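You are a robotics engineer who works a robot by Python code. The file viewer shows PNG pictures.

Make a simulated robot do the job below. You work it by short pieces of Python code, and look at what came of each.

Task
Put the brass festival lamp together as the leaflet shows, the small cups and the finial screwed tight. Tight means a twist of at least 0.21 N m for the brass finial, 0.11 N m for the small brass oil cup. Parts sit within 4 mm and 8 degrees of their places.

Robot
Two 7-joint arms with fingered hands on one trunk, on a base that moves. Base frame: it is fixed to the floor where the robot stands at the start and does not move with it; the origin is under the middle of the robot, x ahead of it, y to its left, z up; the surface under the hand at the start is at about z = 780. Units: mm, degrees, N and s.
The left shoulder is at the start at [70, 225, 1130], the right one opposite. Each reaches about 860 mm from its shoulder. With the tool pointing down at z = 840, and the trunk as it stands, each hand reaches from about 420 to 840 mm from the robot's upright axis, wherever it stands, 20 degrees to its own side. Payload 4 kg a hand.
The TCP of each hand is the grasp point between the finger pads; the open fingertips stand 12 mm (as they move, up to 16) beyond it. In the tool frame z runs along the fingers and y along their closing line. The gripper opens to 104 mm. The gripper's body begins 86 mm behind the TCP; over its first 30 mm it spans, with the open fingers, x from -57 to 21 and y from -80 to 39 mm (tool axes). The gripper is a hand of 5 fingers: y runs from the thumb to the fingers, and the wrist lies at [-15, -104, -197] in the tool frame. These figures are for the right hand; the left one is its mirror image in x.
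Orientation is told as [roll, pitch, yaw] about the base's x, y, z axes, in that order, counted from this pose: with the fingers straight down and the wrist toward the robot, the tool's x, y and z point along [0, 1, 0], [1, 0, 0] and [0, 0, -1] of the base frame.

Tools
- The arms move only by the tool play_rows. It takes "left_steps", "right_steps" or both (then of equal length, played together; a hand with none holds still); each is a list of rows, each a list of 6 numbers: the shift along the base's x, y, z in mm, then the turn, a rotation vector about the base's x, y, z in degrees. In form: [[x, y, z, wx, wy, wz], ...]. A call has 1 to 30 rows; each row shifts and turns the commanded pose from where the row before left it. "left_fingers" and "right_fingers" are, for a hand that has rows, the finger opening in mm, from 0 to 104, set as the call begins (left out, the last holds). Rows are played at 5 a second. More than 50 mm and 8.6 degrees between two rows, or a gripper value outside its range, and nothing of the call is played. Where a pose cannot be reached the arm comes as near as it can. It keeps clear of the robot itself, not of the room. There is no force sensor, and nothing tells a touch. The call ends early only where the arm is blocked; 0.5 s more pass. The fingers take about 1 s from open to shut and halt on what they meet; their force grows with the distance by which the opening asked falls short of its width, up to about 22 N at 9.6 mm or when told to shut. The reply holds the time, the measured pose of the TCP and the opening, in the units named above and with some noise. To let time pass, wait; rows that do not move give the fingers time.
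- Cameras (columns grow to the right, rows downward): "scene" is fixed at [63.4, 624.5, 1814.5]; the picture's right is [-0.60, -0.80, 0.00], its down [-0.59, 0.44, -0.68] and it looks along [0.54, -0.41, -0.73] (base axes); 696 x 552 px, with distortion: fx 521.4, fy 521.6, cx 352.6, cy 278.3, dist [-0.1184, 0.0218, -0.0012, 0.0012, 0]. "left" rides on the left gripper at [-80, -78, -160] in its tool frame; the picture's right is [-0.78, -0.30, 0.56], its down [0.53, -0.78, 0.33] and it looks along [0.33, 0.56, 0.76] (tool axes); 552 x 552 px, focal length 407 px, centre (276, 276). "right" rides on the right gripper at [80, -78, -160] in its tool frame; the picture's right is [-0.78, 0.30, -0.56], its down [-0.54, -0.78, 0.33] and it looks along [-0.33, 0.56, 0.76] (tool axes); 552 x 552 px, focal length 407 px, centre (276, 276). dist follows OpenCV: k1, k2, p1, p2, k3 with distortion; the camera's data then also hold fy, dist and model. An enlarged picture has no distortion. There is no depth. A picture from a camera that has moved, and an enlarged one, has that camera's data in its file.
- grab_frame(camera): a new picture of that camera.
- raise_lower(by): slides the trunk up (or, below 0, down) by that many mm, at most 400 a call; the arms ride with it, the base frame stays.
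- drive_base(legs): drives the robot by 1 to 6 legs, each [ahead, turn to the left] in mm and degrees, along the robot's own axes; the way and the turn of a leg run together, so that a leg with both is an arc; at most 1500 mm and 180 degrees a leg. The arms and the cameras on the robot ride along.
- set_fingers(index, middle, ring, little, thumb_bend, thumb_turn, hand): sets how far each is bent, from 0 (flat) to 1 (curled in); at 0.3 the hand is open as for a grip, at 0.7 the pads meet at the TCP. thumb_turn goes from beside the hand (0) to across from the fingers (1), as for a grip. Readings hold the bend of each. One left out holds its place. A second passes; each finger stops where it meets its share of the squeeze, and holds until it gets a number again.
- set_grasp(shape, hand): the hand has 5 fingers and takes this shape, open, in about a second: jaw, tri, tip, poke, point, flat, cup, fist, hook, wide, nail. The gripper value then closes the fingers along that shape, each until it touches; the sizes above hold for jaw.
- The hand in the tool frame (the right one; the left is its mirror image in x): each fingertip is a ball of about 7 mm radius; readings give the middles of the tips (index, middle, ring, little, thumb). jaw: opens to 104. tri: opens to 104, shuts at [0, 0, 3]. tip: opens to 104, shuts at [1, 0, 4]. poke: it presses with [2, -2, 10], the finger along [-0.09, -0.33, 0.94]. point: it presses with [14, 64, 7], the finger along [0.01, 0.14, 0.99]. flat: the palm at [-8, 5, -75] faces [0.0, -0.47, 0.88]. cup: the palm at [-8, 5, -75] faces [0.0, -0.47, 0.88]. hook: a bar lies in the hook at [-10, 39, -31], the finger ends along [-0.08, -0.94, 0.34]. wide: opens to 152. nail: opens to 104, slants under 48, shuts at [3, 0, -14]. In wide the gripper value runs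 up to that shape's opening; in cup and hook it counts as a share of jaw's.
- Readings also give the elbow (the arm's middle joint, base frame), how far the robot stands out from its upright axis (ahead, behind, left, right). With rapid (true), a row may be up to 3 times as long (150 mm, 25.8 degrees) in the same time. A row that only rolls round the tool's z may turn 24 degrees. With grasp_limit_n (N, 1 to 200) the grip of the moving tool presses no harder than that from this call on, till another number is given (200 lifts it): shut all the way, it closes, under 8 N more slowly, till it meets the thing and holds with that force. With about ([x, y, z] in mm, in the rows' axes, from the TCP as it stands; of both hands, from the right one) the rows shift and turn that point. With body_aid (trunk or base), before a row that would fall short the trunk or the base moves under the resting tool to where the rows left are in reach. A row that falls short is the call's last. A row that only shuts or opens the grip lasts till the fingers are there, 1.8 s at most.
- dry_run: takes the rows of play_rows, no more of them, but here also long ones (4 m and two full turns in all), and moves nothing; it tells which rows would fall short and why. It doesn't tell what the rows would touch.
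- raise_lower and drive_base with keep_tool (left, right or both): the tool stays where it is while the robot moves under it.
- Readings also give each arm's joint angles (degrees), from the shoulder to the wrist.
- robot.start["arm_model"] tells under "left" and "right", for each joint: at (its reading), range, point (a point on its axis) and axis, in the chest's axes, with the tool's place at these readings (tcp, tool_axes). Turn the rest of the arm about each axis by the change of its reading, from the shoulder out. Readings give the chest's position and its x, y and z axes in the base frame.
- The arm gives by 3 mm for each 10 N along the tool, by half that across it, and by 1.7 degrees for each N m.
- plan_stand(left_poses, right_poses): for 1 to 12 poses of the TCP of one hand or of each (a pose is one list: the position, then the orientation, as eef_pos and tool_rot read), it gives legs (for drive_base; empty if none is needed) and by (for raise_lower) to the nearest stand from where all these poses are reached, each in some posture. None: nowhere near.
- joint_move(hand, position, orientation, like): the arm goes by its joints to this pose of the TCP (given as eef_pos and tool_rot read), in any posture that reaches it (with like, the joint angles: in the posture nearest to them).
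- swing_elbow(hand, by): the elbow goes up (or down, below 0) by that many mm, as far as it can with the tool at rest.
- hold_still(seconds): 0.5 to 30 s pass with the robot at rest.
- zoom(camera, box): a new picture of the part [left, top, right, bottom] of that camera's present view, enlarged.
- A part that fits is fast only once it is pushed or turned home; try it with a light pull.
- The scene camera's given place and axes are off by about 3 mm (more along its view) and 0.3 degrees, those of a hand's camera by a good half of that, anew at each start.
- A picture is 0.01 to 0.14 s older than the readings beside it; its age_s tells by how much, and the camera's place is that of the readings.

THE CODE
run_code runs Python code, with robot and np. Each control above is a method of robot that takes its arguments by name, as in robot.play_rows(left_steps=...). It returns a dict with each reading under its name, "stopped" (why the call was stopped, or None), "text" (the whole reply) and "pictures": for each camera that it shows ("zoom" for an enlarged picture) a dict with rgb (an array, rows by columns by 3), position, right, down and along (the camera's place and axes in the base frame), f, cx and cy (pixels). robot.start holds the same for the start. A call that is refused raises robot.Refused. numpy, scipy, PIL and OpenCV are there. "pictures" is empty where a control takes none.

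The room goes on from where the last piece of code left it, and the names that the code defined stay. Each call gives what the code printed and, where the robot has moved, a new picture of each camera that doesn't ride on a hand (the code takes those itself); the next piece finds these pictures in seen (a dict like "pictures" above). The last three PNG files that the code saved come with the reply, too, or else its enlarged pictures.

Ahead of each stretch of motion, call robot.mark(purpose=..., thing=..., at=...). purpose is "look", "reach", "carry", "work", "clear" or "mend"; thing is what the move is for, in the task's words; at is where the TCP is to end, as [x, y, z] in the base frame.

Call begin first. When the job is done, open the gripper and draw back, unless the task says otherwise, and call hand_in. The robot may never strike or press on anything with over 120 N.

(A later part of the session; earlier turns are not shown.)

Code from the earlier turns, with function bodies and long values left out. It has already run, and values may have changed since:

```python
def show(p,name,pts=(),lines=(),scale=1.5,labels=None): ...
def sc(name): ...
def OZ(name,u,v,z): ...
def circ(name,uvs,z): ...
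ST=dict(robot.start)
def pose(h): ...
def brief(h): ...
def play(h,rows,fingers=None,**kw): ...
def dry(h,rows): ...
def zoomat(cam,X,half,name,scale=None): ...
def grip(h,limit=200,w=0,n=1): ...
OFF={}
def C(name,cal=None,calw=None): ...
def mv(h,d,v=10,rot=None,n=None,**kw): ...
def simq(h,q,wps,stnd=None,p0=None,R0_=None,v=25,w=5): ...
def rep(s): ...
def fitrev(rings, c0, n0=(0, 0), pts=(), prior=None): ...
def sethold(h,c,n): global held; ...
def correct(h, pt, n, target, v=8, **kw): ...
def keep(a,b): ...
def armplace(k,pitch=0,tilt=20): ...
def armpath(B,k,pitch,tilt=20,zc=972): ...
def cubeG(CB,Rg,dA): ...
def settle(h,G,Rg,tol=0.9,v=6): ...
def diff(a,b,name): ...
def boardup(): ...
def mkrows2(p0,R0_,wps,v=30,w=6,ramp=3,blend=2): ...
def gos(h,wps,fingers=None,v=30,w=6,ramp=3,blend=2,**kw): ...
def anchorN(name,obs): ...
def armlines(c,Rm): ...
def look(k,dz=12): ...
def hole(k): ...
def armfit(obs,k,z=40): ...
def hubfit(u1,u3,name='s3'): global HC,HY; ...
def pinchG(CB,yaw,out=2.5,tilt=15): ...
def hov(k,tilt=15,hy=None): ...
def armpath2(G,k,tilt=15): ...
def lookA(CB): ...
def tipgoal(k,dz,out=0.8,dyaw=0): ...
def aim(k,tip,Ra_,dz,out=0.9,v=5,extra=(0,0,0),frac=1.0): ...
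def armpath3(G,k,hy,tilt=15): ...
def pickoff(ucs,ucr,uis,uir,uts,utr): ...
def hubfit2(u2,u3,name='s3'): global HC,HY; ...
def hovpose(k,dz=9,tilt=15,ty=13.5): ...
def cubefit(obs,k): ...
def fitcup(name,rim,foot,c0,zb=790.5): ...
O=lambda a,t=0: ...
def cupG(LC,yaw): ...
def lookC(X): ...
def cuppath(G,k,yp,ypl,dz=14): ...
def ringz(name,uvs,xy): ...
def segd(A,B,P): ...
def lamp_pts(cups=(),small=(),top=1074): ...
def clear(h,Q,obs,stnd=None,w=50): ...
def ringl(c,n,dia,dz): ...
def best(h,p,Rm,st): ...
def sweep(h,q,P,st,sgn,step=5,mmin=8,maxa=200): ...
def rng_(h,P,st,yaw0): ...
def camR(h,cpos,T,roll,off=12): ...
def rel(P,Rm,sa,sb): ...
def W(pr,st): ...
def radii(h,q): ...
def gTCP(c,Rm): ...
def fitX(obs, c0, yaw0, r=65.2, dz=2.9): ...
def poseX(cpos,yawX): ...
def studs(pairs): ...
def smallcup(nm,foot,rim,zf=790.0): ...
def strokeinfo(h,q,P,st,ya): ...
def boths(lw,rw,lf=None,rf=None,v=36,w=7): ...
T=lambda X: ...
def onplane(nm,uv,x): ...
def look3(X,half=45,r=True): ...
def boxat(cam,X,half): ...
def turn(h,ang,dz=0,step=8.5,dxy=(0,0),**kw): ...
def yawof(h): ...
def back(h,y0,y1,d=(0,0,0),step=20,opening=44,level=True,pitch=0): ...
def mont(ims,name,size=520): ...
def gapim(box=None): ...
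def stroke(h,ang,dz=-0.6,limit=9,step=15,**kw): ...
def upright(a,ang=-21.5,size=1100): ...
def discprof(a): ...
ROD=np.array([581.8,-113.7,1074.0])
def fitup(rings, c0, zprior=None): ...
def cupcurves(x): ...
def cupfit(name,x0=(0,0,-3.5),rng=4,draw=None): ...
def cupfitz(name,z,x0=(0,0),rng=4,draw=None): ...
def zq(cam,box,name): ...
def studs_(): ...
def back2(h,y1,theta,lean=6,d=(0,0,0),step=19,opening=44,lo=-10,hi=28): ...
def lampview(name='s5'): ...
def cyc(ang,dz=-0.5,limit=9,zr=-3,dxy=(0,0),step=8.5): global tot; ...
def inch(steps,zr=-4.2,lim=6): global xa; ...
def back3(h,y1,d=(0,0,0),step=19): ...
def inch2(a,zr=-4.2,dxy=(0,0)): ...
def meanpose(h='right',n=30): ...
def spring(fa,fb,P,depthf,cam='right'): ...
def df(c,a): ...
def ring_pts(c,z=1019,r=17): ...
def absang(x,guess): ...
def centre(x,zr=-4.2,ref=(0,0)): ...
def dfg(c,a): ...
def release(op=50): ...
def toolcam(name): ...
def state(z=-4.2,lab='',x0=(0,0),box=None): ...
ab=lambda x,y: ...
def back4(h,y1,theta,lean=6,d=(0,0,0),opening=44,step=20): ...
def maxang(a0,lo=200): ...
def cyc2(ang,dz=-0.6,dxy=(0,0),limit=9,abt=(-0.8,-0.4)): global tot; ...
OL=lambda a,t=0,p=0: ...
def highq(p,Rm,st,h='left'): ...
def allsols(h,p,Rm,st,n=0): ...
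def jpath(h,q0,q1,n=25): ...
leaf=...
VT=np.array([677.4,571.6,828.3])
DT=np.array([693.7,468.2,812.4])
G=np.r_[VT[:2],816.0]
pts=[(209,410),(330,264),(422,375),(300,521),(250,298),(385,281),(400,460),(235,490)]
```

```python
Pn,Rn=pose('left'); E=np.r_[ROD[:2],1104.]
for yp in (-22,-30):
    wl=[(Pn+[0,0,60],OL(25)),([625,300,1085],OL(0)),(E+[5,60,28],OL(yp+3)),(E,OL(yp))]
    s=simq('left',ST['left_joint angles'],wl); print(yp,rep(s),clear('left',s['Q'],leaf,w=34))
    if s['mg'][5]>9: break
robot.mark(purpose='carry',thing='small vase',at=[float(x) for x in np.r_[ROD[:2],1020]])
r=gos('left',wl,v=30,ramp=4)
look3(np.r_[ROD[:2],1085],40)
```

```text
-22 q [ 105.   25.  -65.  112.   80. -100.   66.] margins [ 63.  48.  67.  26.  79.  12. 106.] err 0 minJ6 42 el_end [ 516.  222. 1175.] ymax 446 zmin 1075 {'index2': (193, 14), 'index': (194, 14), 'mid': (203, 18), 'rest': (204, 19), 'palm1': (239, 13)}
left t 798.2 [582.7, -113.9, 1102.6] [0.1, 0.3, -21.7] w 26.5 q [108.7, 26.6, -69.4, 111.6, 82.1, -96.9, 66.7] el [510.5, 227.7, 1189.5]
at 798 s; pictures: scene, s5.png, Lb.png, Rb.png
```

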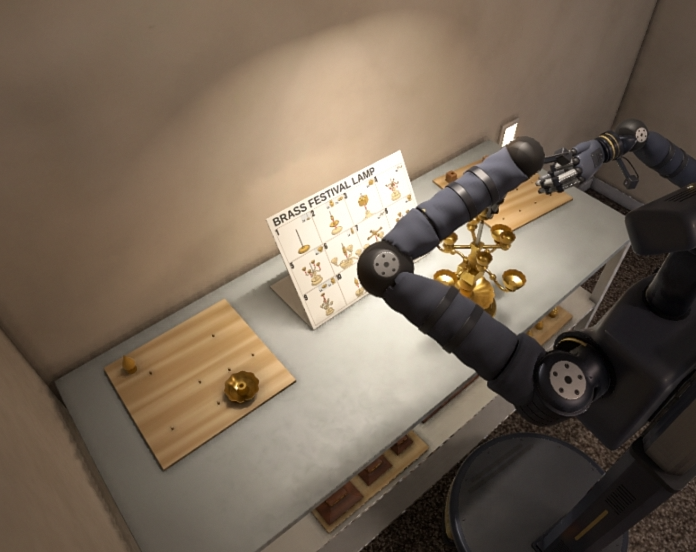

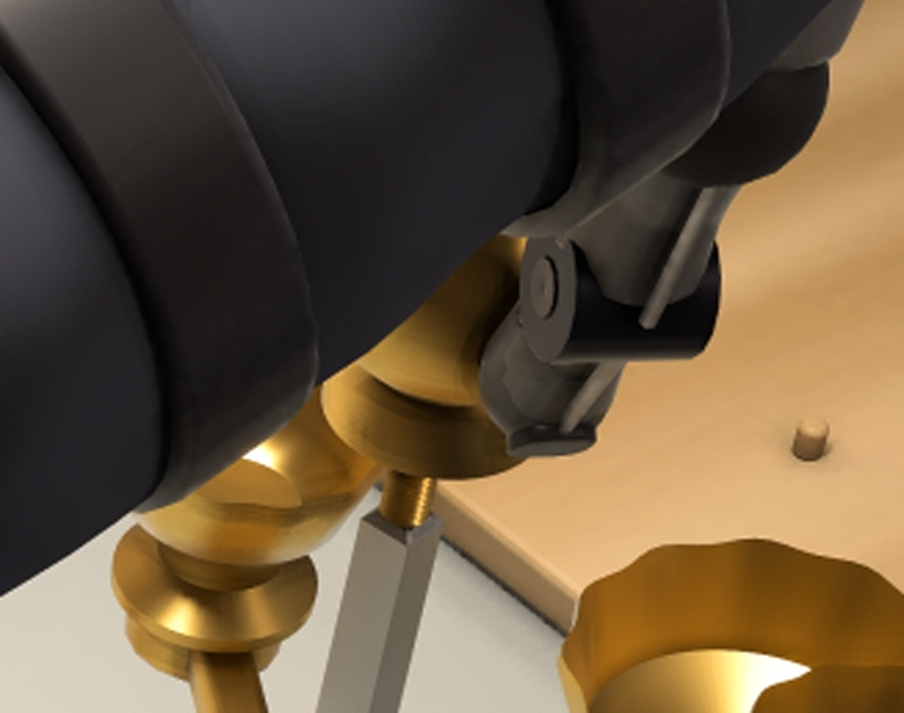

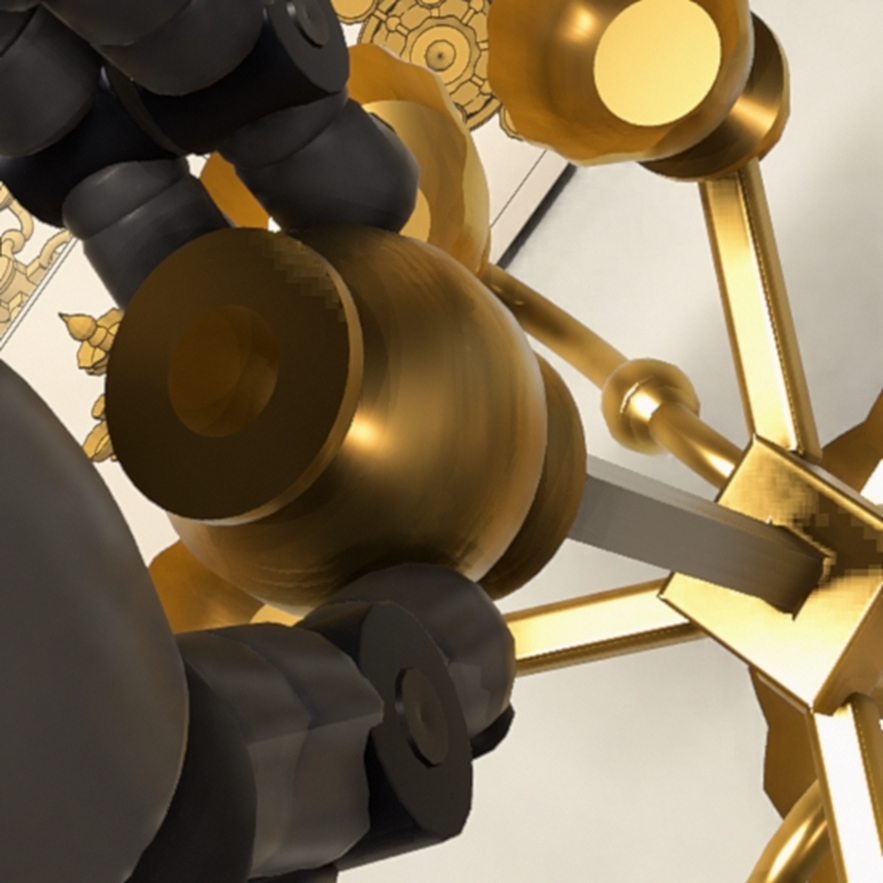

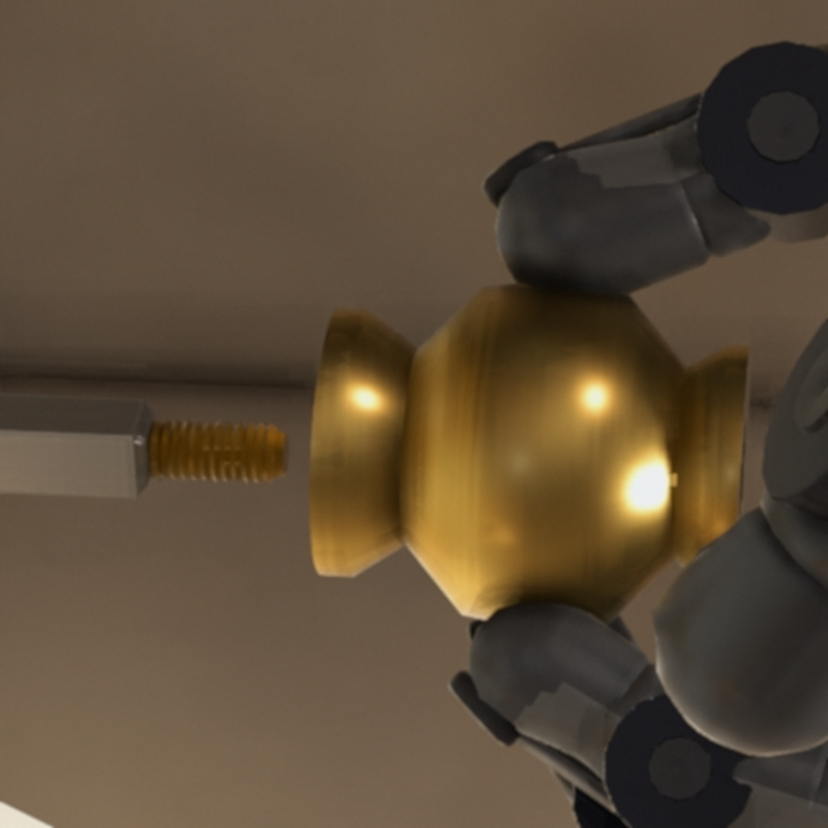

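```python
RT=np.r_[ROD[:2],1074.]
anchorN('Rb',[((285,454),RT),((147,450),RT-[0,0,13.4])]); anchorN('s5',[((403,520),RT-[0,0,13.4])]); anchorN('Lb',[((799,563),RT-[0,0,76])])
top,nn=fitrev([('Rb',[(333,312),(316,572),(318,365),(310,450),(310,520)],25,-38.3),('Rb',[(360,310),(350,576)],25,-35.5),('Rb',[(749,347),(746,420),(743,500)],24,0),
 ('s5',[(322,410),(345,445),(400,472),(460,478),(520,462)],25,-38.3),('Lb',[(106,378),(240,228),(350,360),(220,520),(140,280),(320,265),(310,470),(135,470)],24,0),('Lb',[(560,375),(585,450),(572,530),(520,585)],25,-36)],RT+[0,0,42])
print('foot minus rod',top-38.3*nn-RT)
up=np.array([0,0,1.])
for n_ in('s5','Lb','Rb'): show(C(n_),n_+'o',pts=[RT],scale=sc(n_),lines=[ringl(top,nn,25,-38.3),ringl(top,nn,24,0),ringl(top,nn,33,-16.3),np.array([RT,RT-[0,0,76]])])
```

```text
Rb off [-2.8  1.3  0.2] spread 0.1
s5 off [-0.1 -0.6  0.5] spread 0.0
Lb off [0.7 3.  0.8] spread 0.0
top [ 582.83 -112.22 1116.65] axis [0.06 0.02 1.  ] lean 3.5 res [-0.8 -0.4 -1.1 -1.  -0.6 -1.2 -0.4  1.2  1.1  1.4 -0.2  0.3  0.4  0.3 -0.1 -0.5  0.1  0.1  0.4 -0.9  0.4  0.   0.6  0.6  0.2 -0.4 -0.2]
foot minus rod [-1.27  0.89  4.42]
at 798 s; pictures: s5o.png, Lbo.png, Rbo.png
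```

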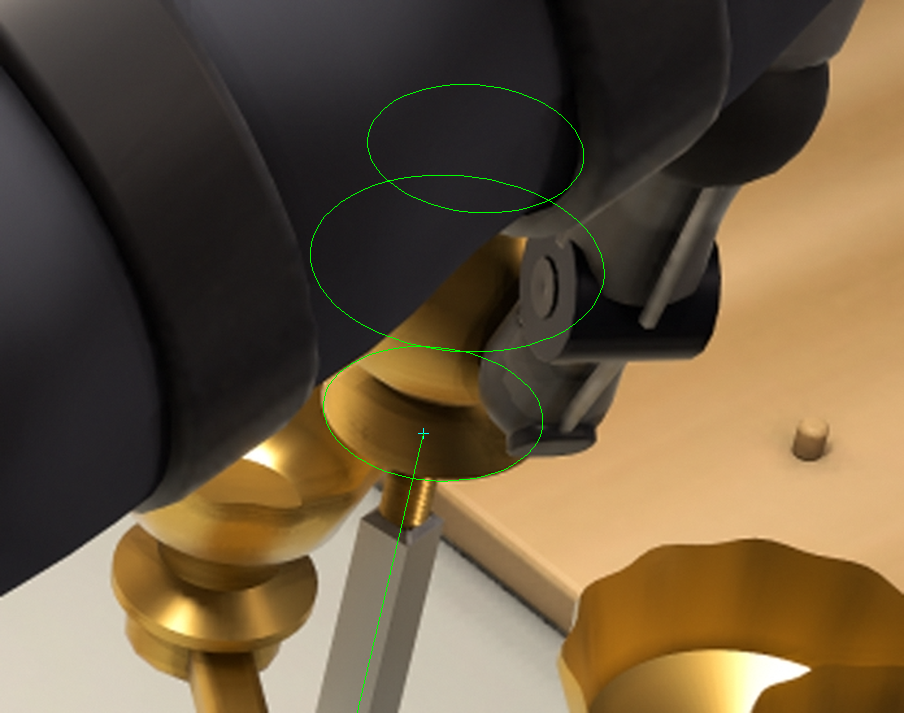

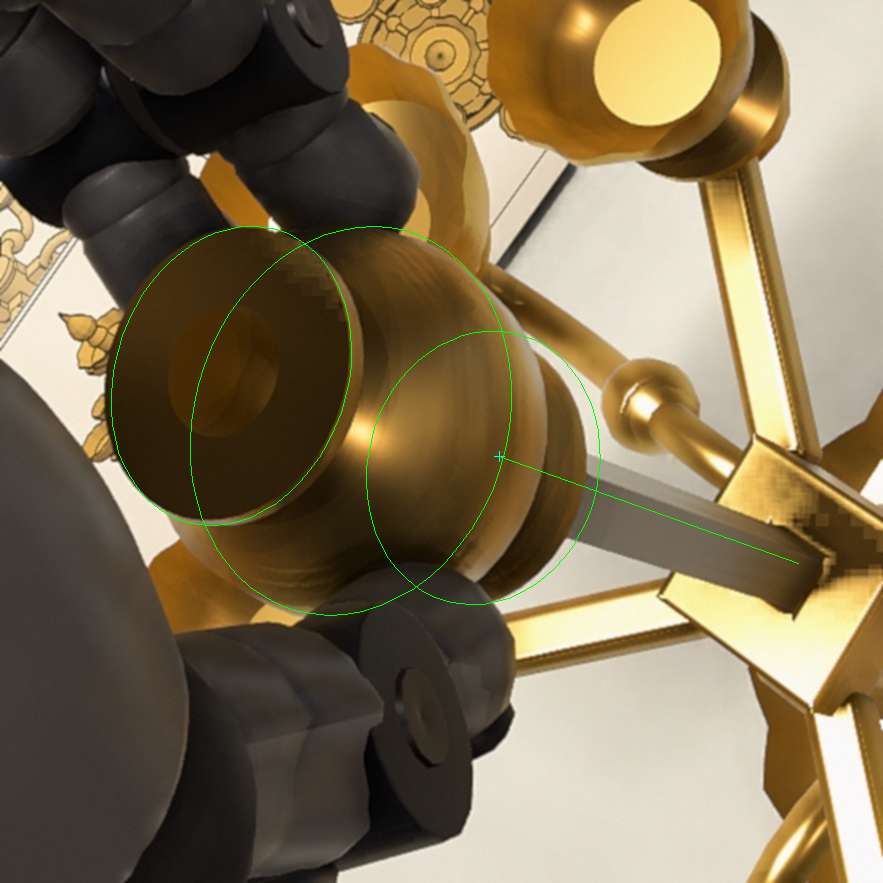

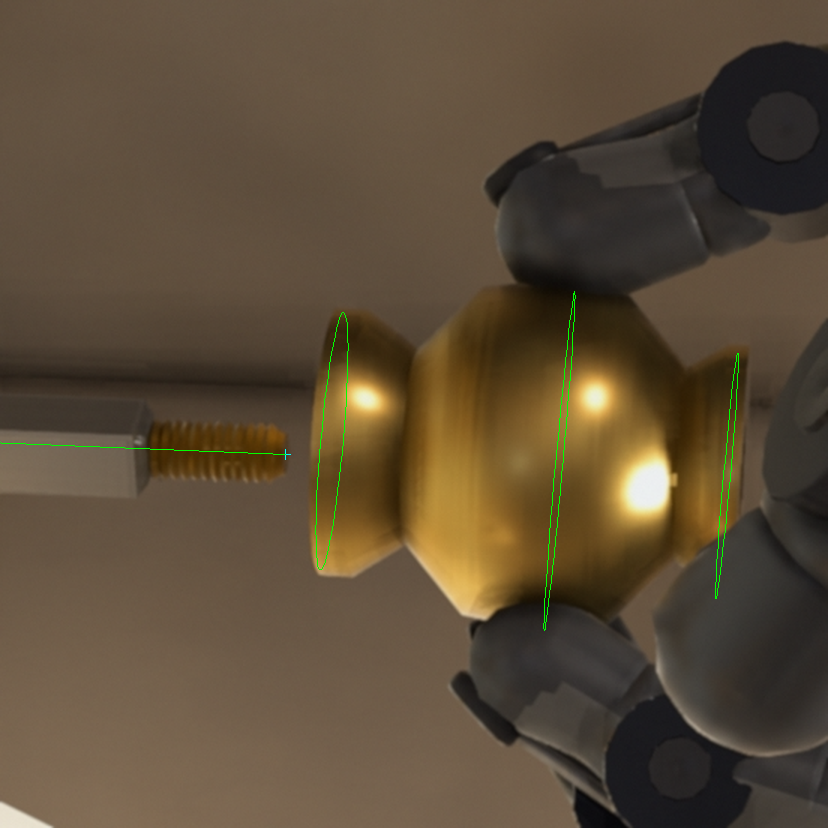

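```python
H=40.2
top,nn=fitrev([('Rb',[(333,312),(316,572),(318,365),(310,450),(310,520)],25,-H),('Rb',[(360,310),(350,576)],25,-H+2.8),('Rb',[(749,347),(746,420),(743,500)],24.2,0),
 ('s5',[(322,410),(345,445),(400,472),(460,478),(520,462)],25,-H),('Lb',[(106,378),(240,228),(350,360),(220,520),(140,280),(320,265),(310,470),(135,470)],24.2,0),('Lb',[(560,375),(585,450),(572,530),(520,585)],25,-H)],RT+[0,0,42])
print('foot minus rod',top-H*nn-RT); sethold('left',top,nn)
```

```text
top [ 582.11 -112.78 1118.31] axis [ 0.02 -0.01  1.  ] lean 1.4 res [-0.6 -0.2 -0.4 -0.3 -0.1 -1.  -0.  -0.3 -0.   0.1  0.7  0.7  0.7  0.5 -0.5  0.2  0.6  0.4  0.3 -0.1  0.7  0.1  1.   0.7  1.   0.5  0.4]
foot minus rod [-0.54  1.47  4.12]
in tool {'c': array([  0.85,  -1.05, -15.71]), 'n': array([-0.  ,  0.02, -1.  ])} angle to tool axis 1.1
at 798 s; pictures: none, as the robot has not moved
```

```python
correct('left',top-H*nn,nn,RT+[0,0,-8],v=4)
look3(np.r_[ROD[:2],1075],40)
anchorN('s5',[((403,520),RT-[0,0,13.4])]) if False else None
OFF['s5']=np.array([-0.1,-0.6,0.5]); OFF['Rb']=np.array([-2.8,1.3,0.2])
for n_ in('s5','Rb'): show(C(n_),n_+'o',pts=[RT,RT-[0,0,13.4]],scale=sc(n_),lines=[ringl(RT,up,25,-8),np.array([RT,RT-[0,0,76]])])
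```

```text
left t 799.5 [581.5, -115.9, 1091.6] [-0.2, -1.0, -21.7] w 26.5 q [107.4, 27.2, -70.0, 114.2, 79.9, -95.7, 68.5] el [510.8, 231.0, 1180.2]
at 799 s; pictures: scene, Rb.png, s5o.png, Rbo.png
```

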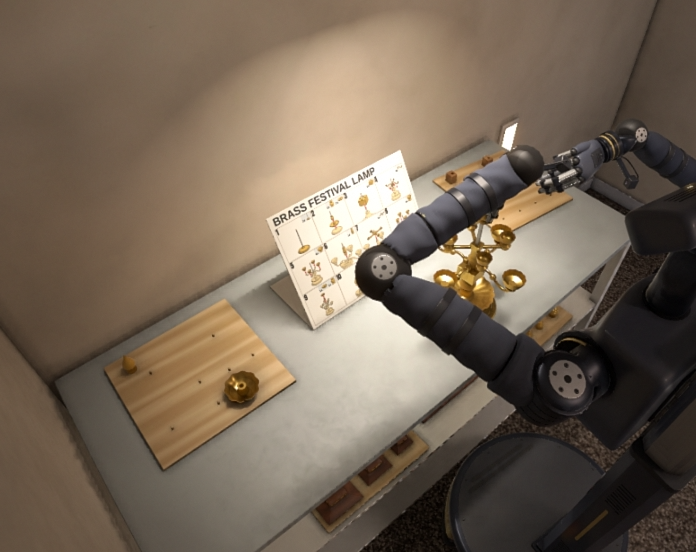

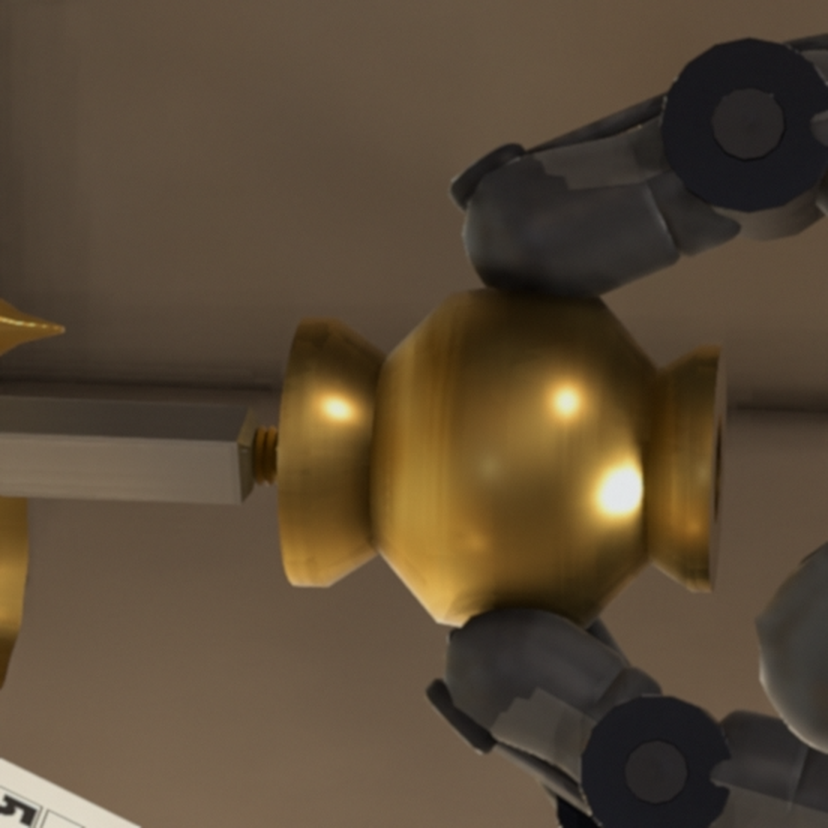

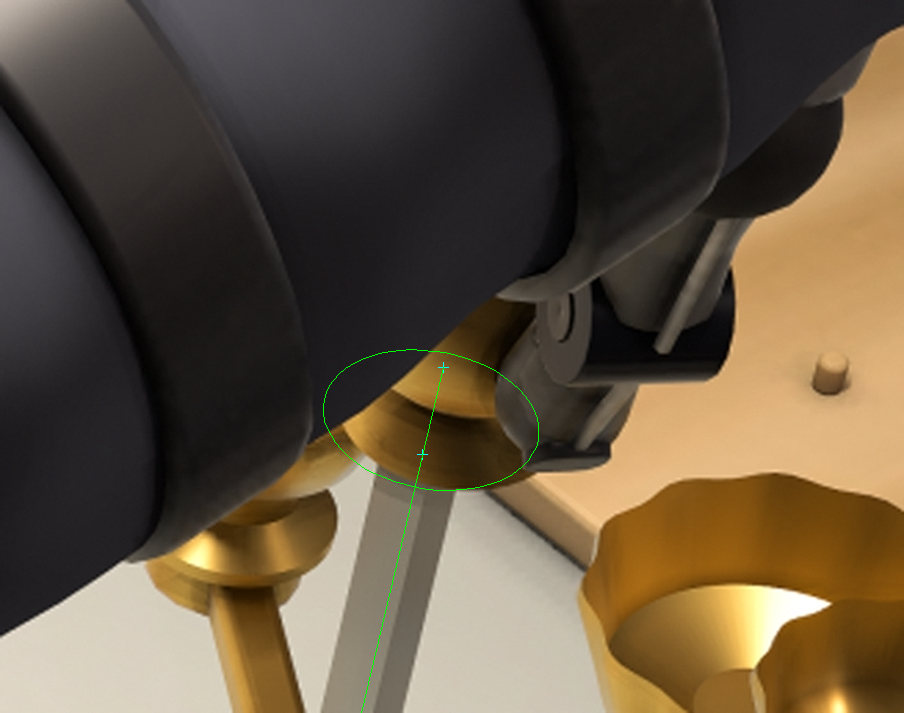

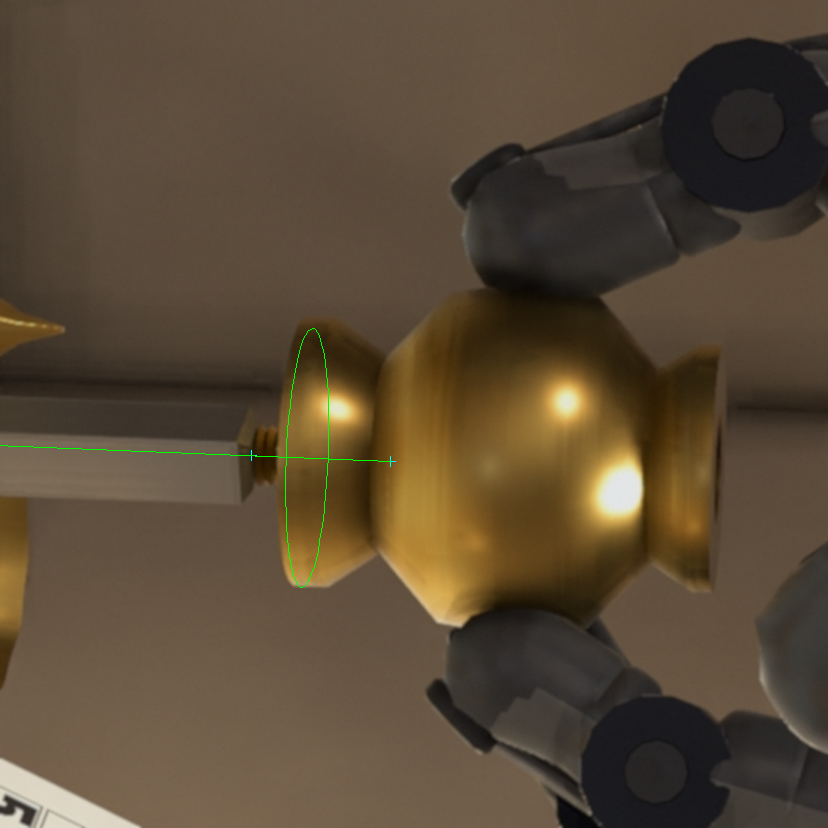

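```python
play('left',[[0.6,0.7,-0.5,0,0,0],[0.3,0.4,-1.5,0,0,0]]+[[0,0,-2.5,0,0,0]]*4); brief('left')
look3(np.r_[ROD[:2],1065],40)
```

```text
left t 800.9 [584.0, -114.9, 1077.9] [-0.2, -0.9, -21.7] w 26.1 q [106.1, 27.6, -70.7, 115.3, 78.6, -94.9, 68.9] el [508.9, 231.7, 1174.8]
at 801 s; pictures: scene, s5.png, Lb.png, Rb.png
```

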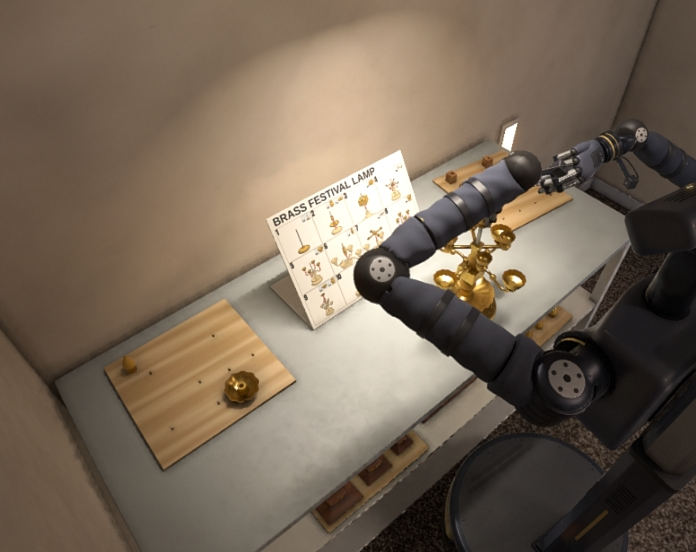

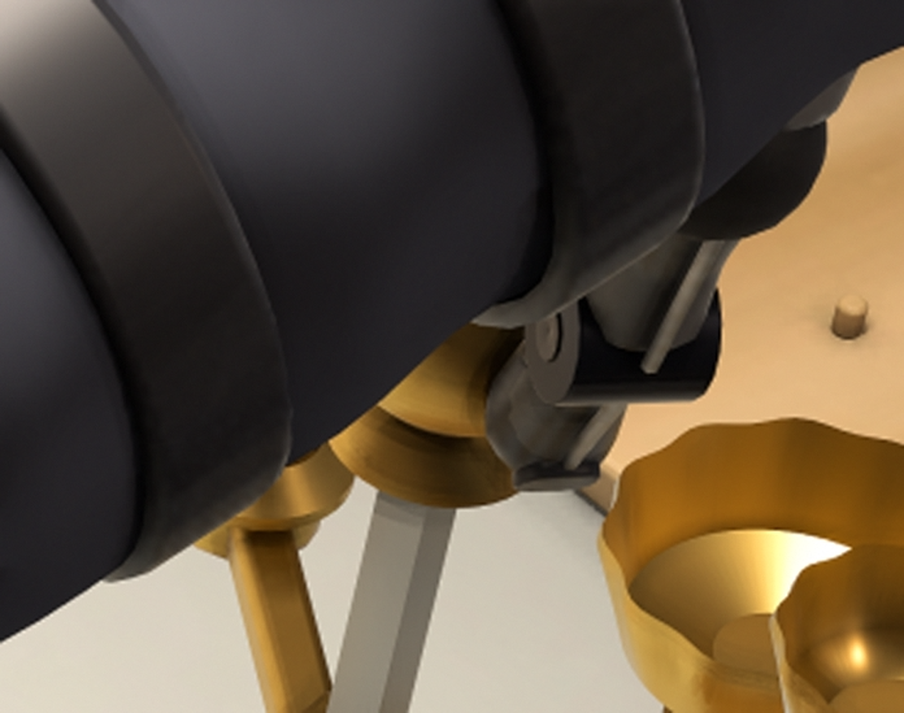

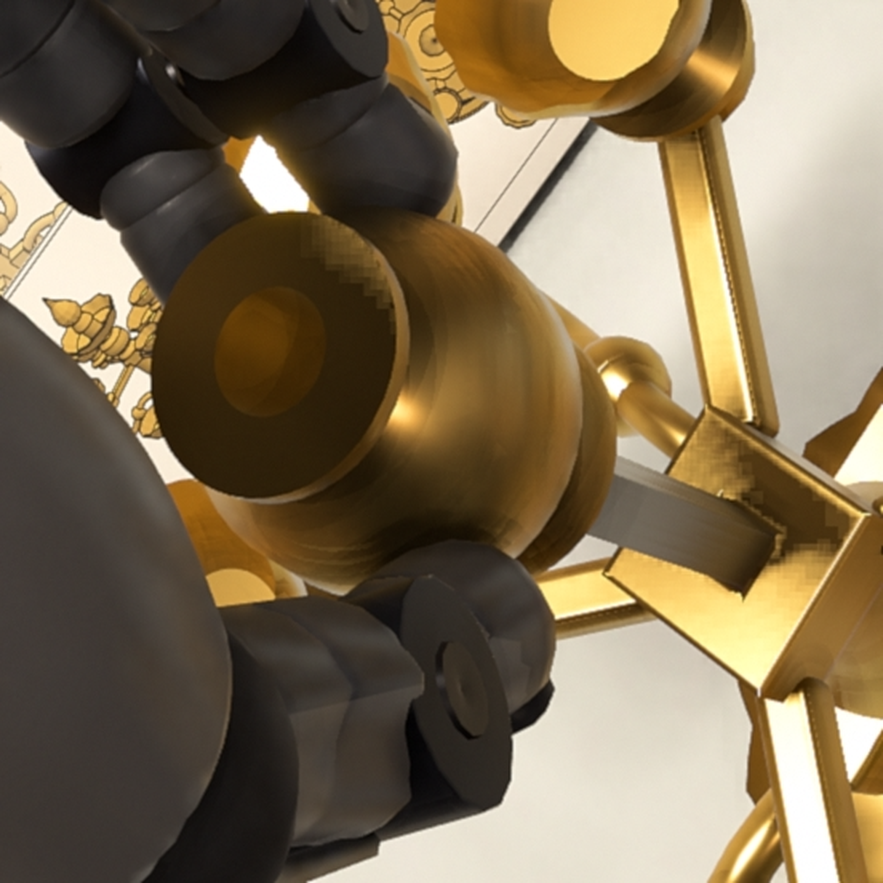

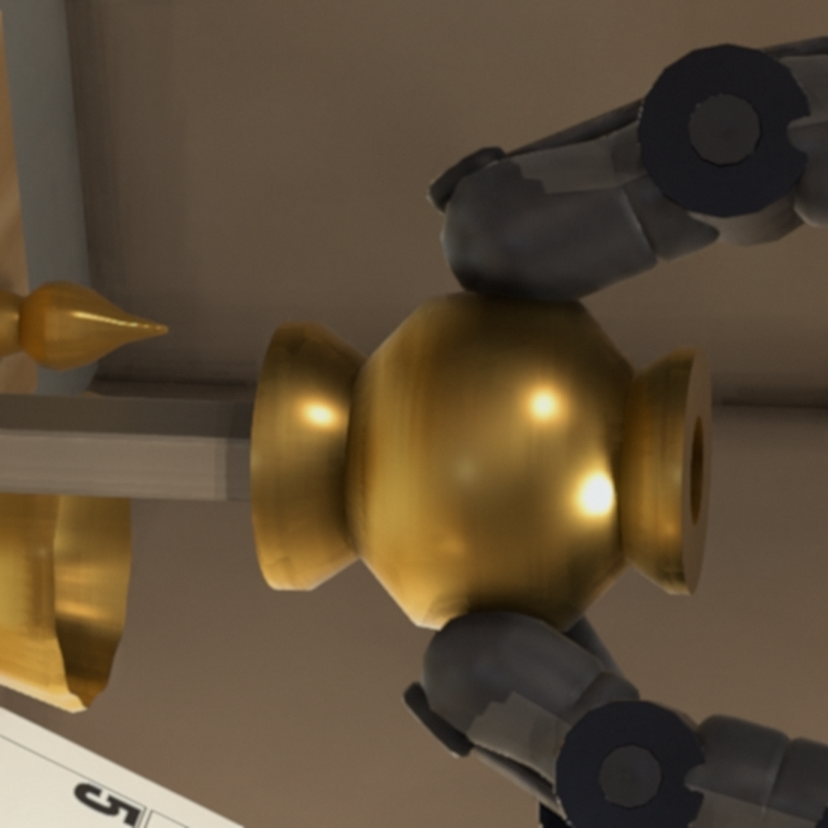

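```python
mv('left',[0,0,-51],v=8)
look3(np.r_[ROD[:2],1020],42)
```

```text
left t 803.2 [583.5, -113.6, 1026.4] [-0.2, -1.0, -21.7] w 26.1 q [101.2, 29.4, -74.9, 120.7, 72.5, -91.6, 72.4] el [515.4, 242.5, 1147.7]
at 803 s; pictures: scene, s5.png, Lb.png, Rb.png
```

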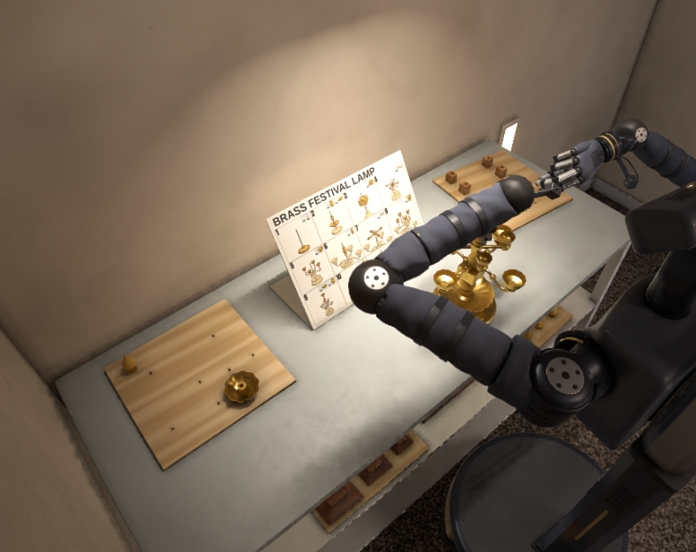

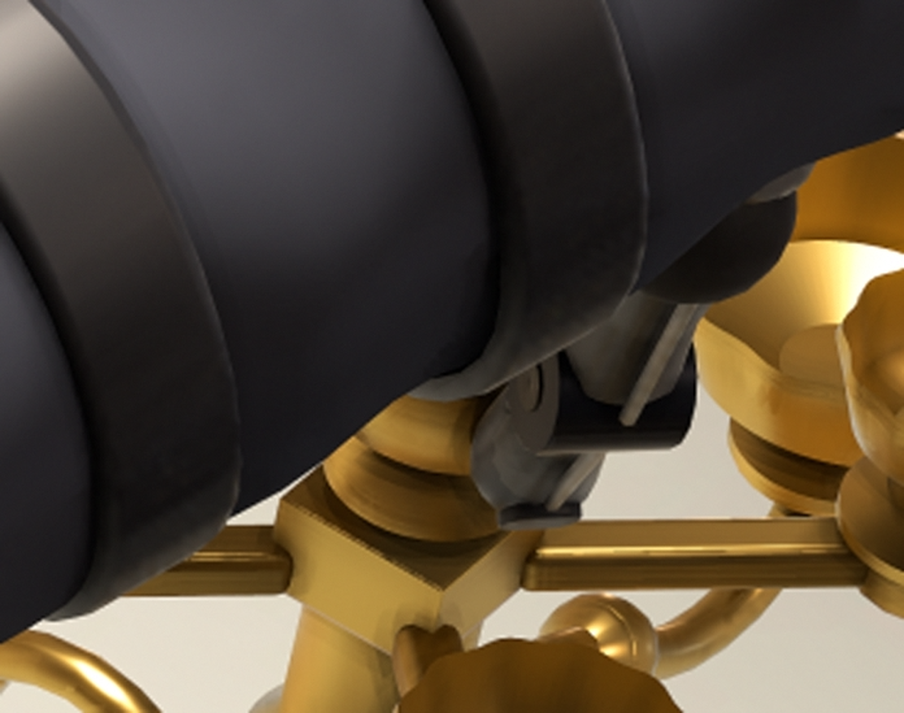

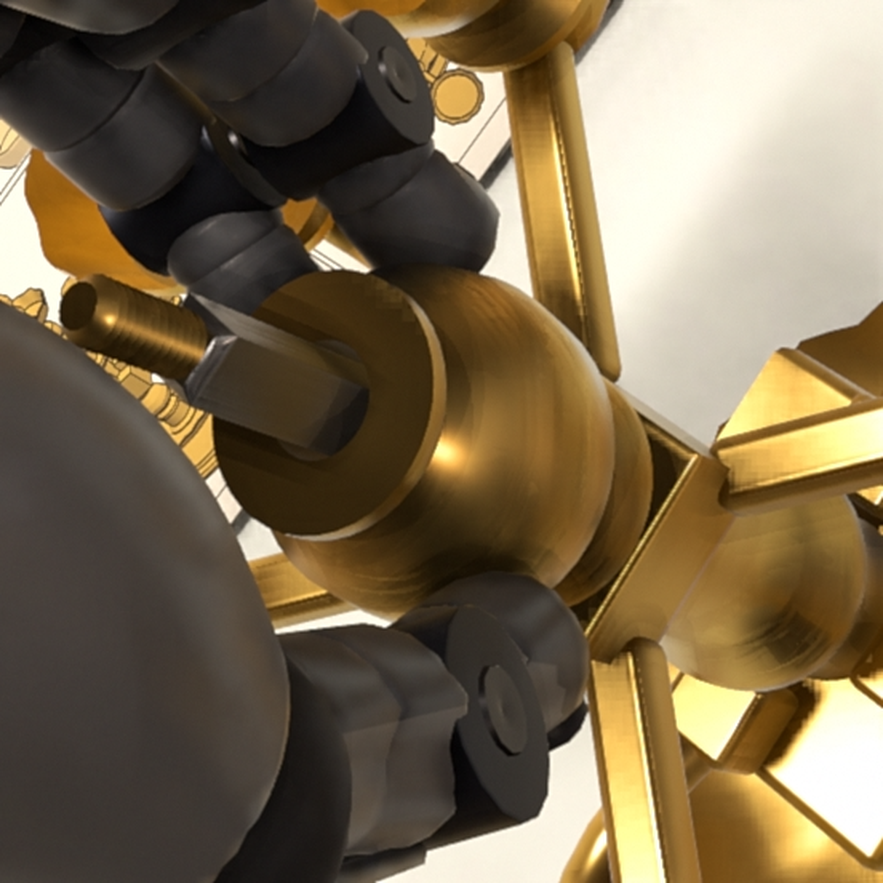

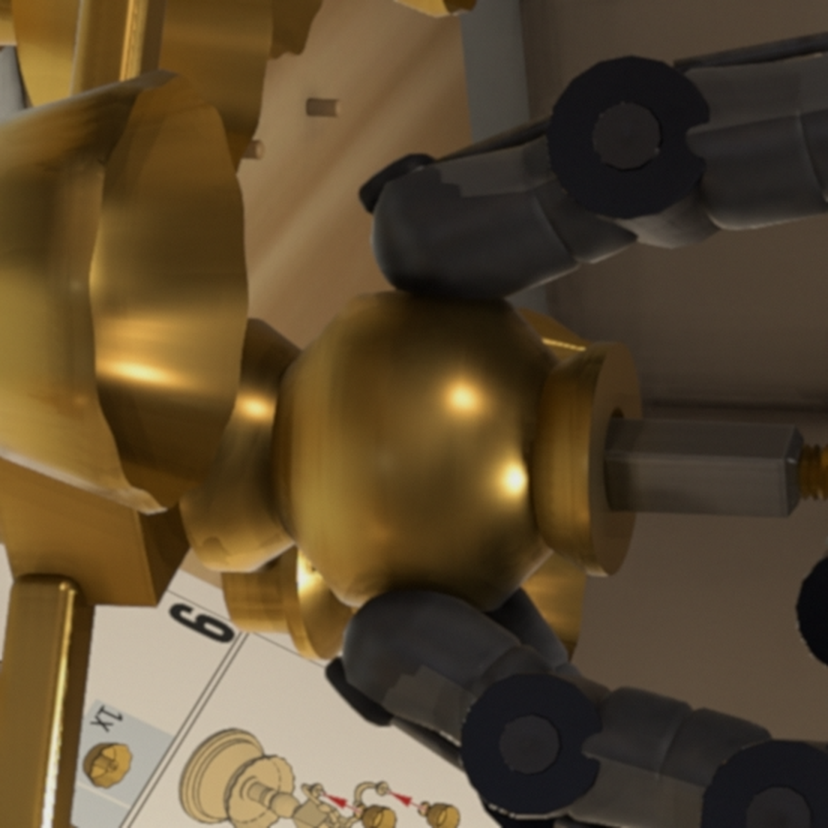

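```python
BQ=boxat('right',np.r_[ROD[:2],1030],42); rim_=lambda:robot.zoom(camera='right',box=BQ)['pictures']['zoom']['rgb']
a=rim_(); mv('left',[0,0,-6],v=2.5); b=rim_()
mont([a,b],'m',760); zoomat('left',np.r_[ROD[:2],1020],42,'Lb',1.5)
```

```text
left t 804.2 [582.1, -113.5, 1023.8] [-0.2, -1.0, -21.7] w 26.7 q [100.8, 29.4, -75.2, 121.1, 71.9, -91.4, 72.7] el [515.7, 240.9, 1147.3]
at 804 s; pictures: scene, m.png, Lb.png
```

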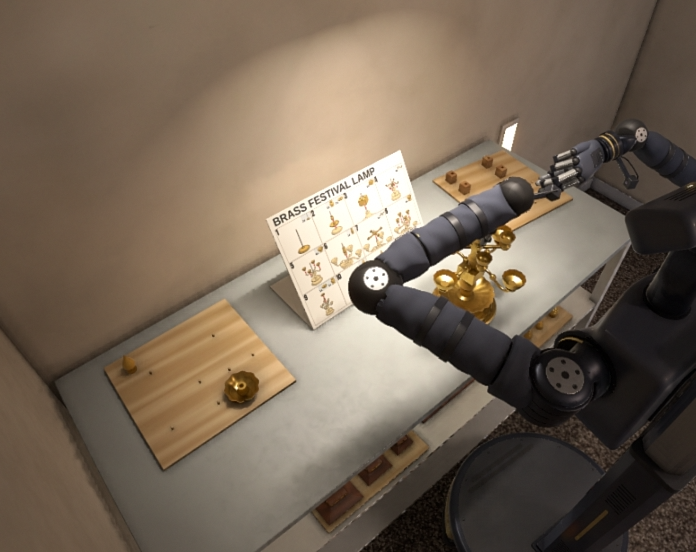

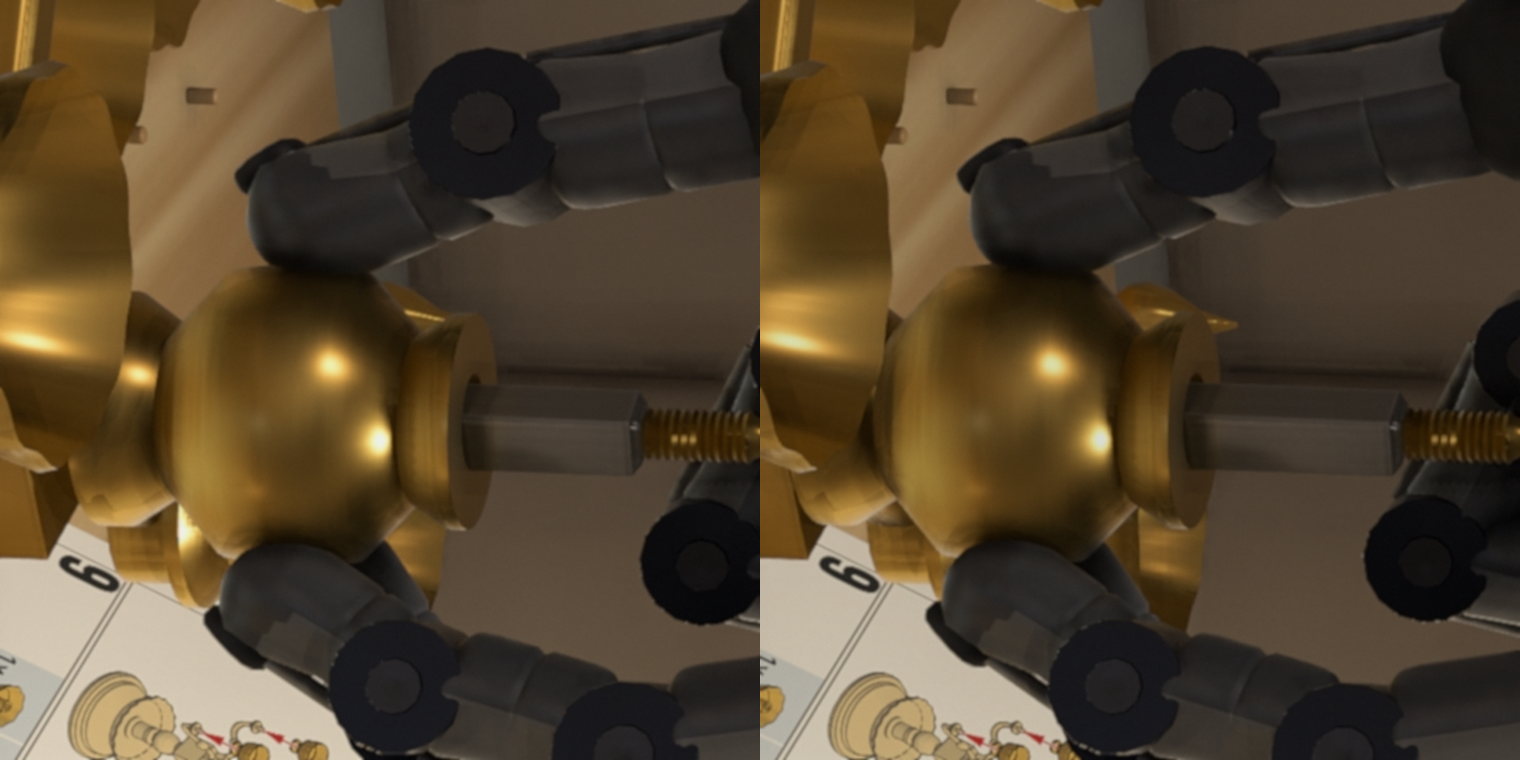

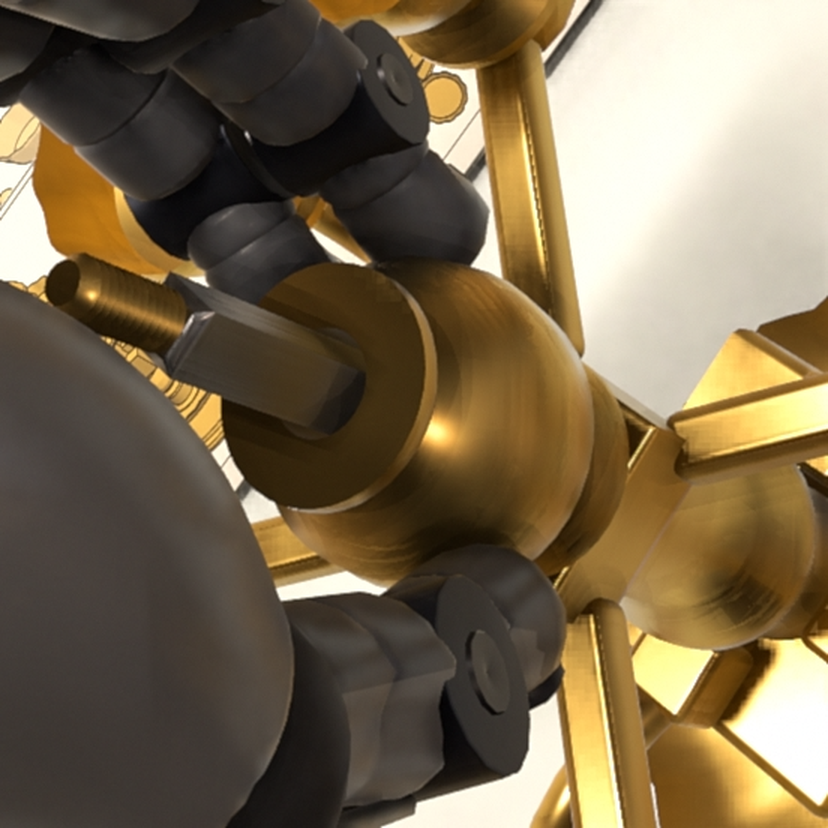

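```python
OFF.pop('sv',None); zoomat('scene',np.array([694,468,800.]),95,'sv',1.3)
for uv in [(322,418),(240,12),(712,2)]: print(OZ('Ld',*uv,797).round())
```

```text
[699. 529. 797.]
[771. 537. 797.]
[758. 467. 797.]
at 804 s; pictures: sv.png
```

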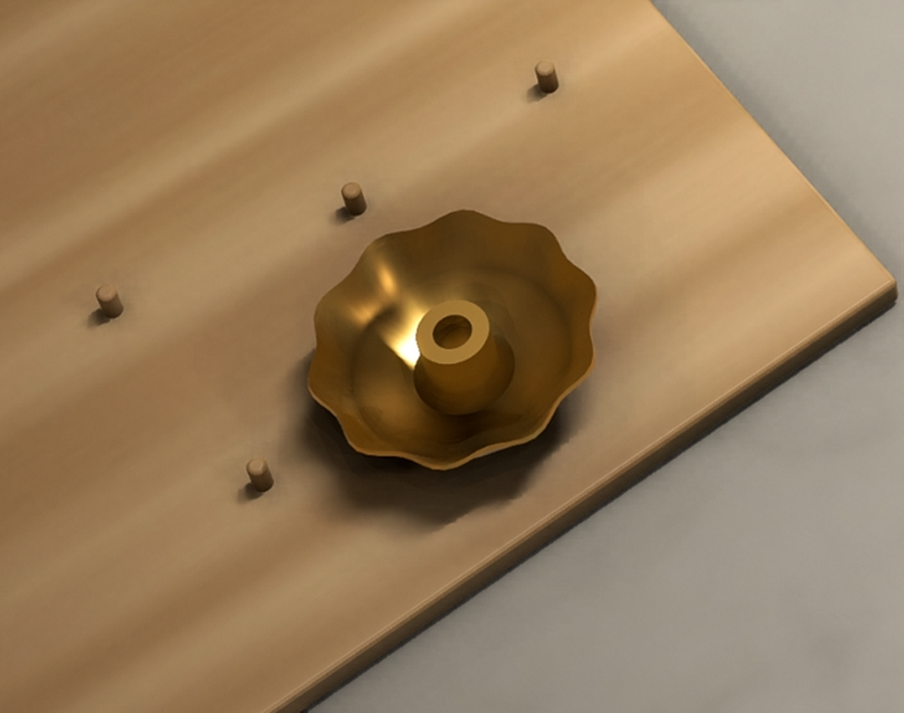

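```python
an=[np.degrees(np.arctan2(*(OZ('Ld',*uv,809)-DT)[1::-1])) for uv in [(712,126),(524,210),(444,365),(476,535),(632,682)]]; print(np.round(an),np.round(np.mod(an,36)))
pk=np.mean(np.mod(np.array(an)+5,36))-5; yd=pk+18
while yd<22: yd+=36
yd=min(yd,48); print('grip yaw',yd)
Pn,Rn=pose('left'); G=np.r_[DT[:2],807.5]
wl=[(Pn+[0,0,45],OL(-22)),(Pn+[0,4,88],OL(-22)),([610,120,1105],OL(-5)),([670,390,930],OL(yd-8)),(G+[0,0,42],OL(yd))]
s=simq('left',ST['left_joint angles'],wl); print(rep(s),clear('left',s['Q'],leaf,w=96))
robot.mark(purpose='clear',thing='small vase',at=[float(x) for x in Pn+[0,4,88]])
play('left',[[0]*6],fingers=48); c=rim_()
rows=mkrows2(Pn,Rn,wl,26,6,3,1); print(len(rows),dry('left',rows))
k=int(np.argmax(np.cumsum([r_[2] for r_ in rows])>70))+1; print(k)
mont([b,c],'m',760)
```

```text
[  1.  40.  77. 112. 149.] [1. 4. 5. 4. 5.]
grip yaw 48
q [ 79.  81. -84.  88.  55. -67.  67.] margins [61. 50. 63. 23. 79. 15. 99.] err 0 minJ6 67 el_end [ 305.  435. 1077.] ymax 439 zmin 1077 {'index': (132, 21), 'mid': (142, 20), 'index2': (146, 21), 'cam': (148, 31), 'rest': (170, 20)}
33 every row is in reach
5
at 806 s; pictures: scene, m.png
```

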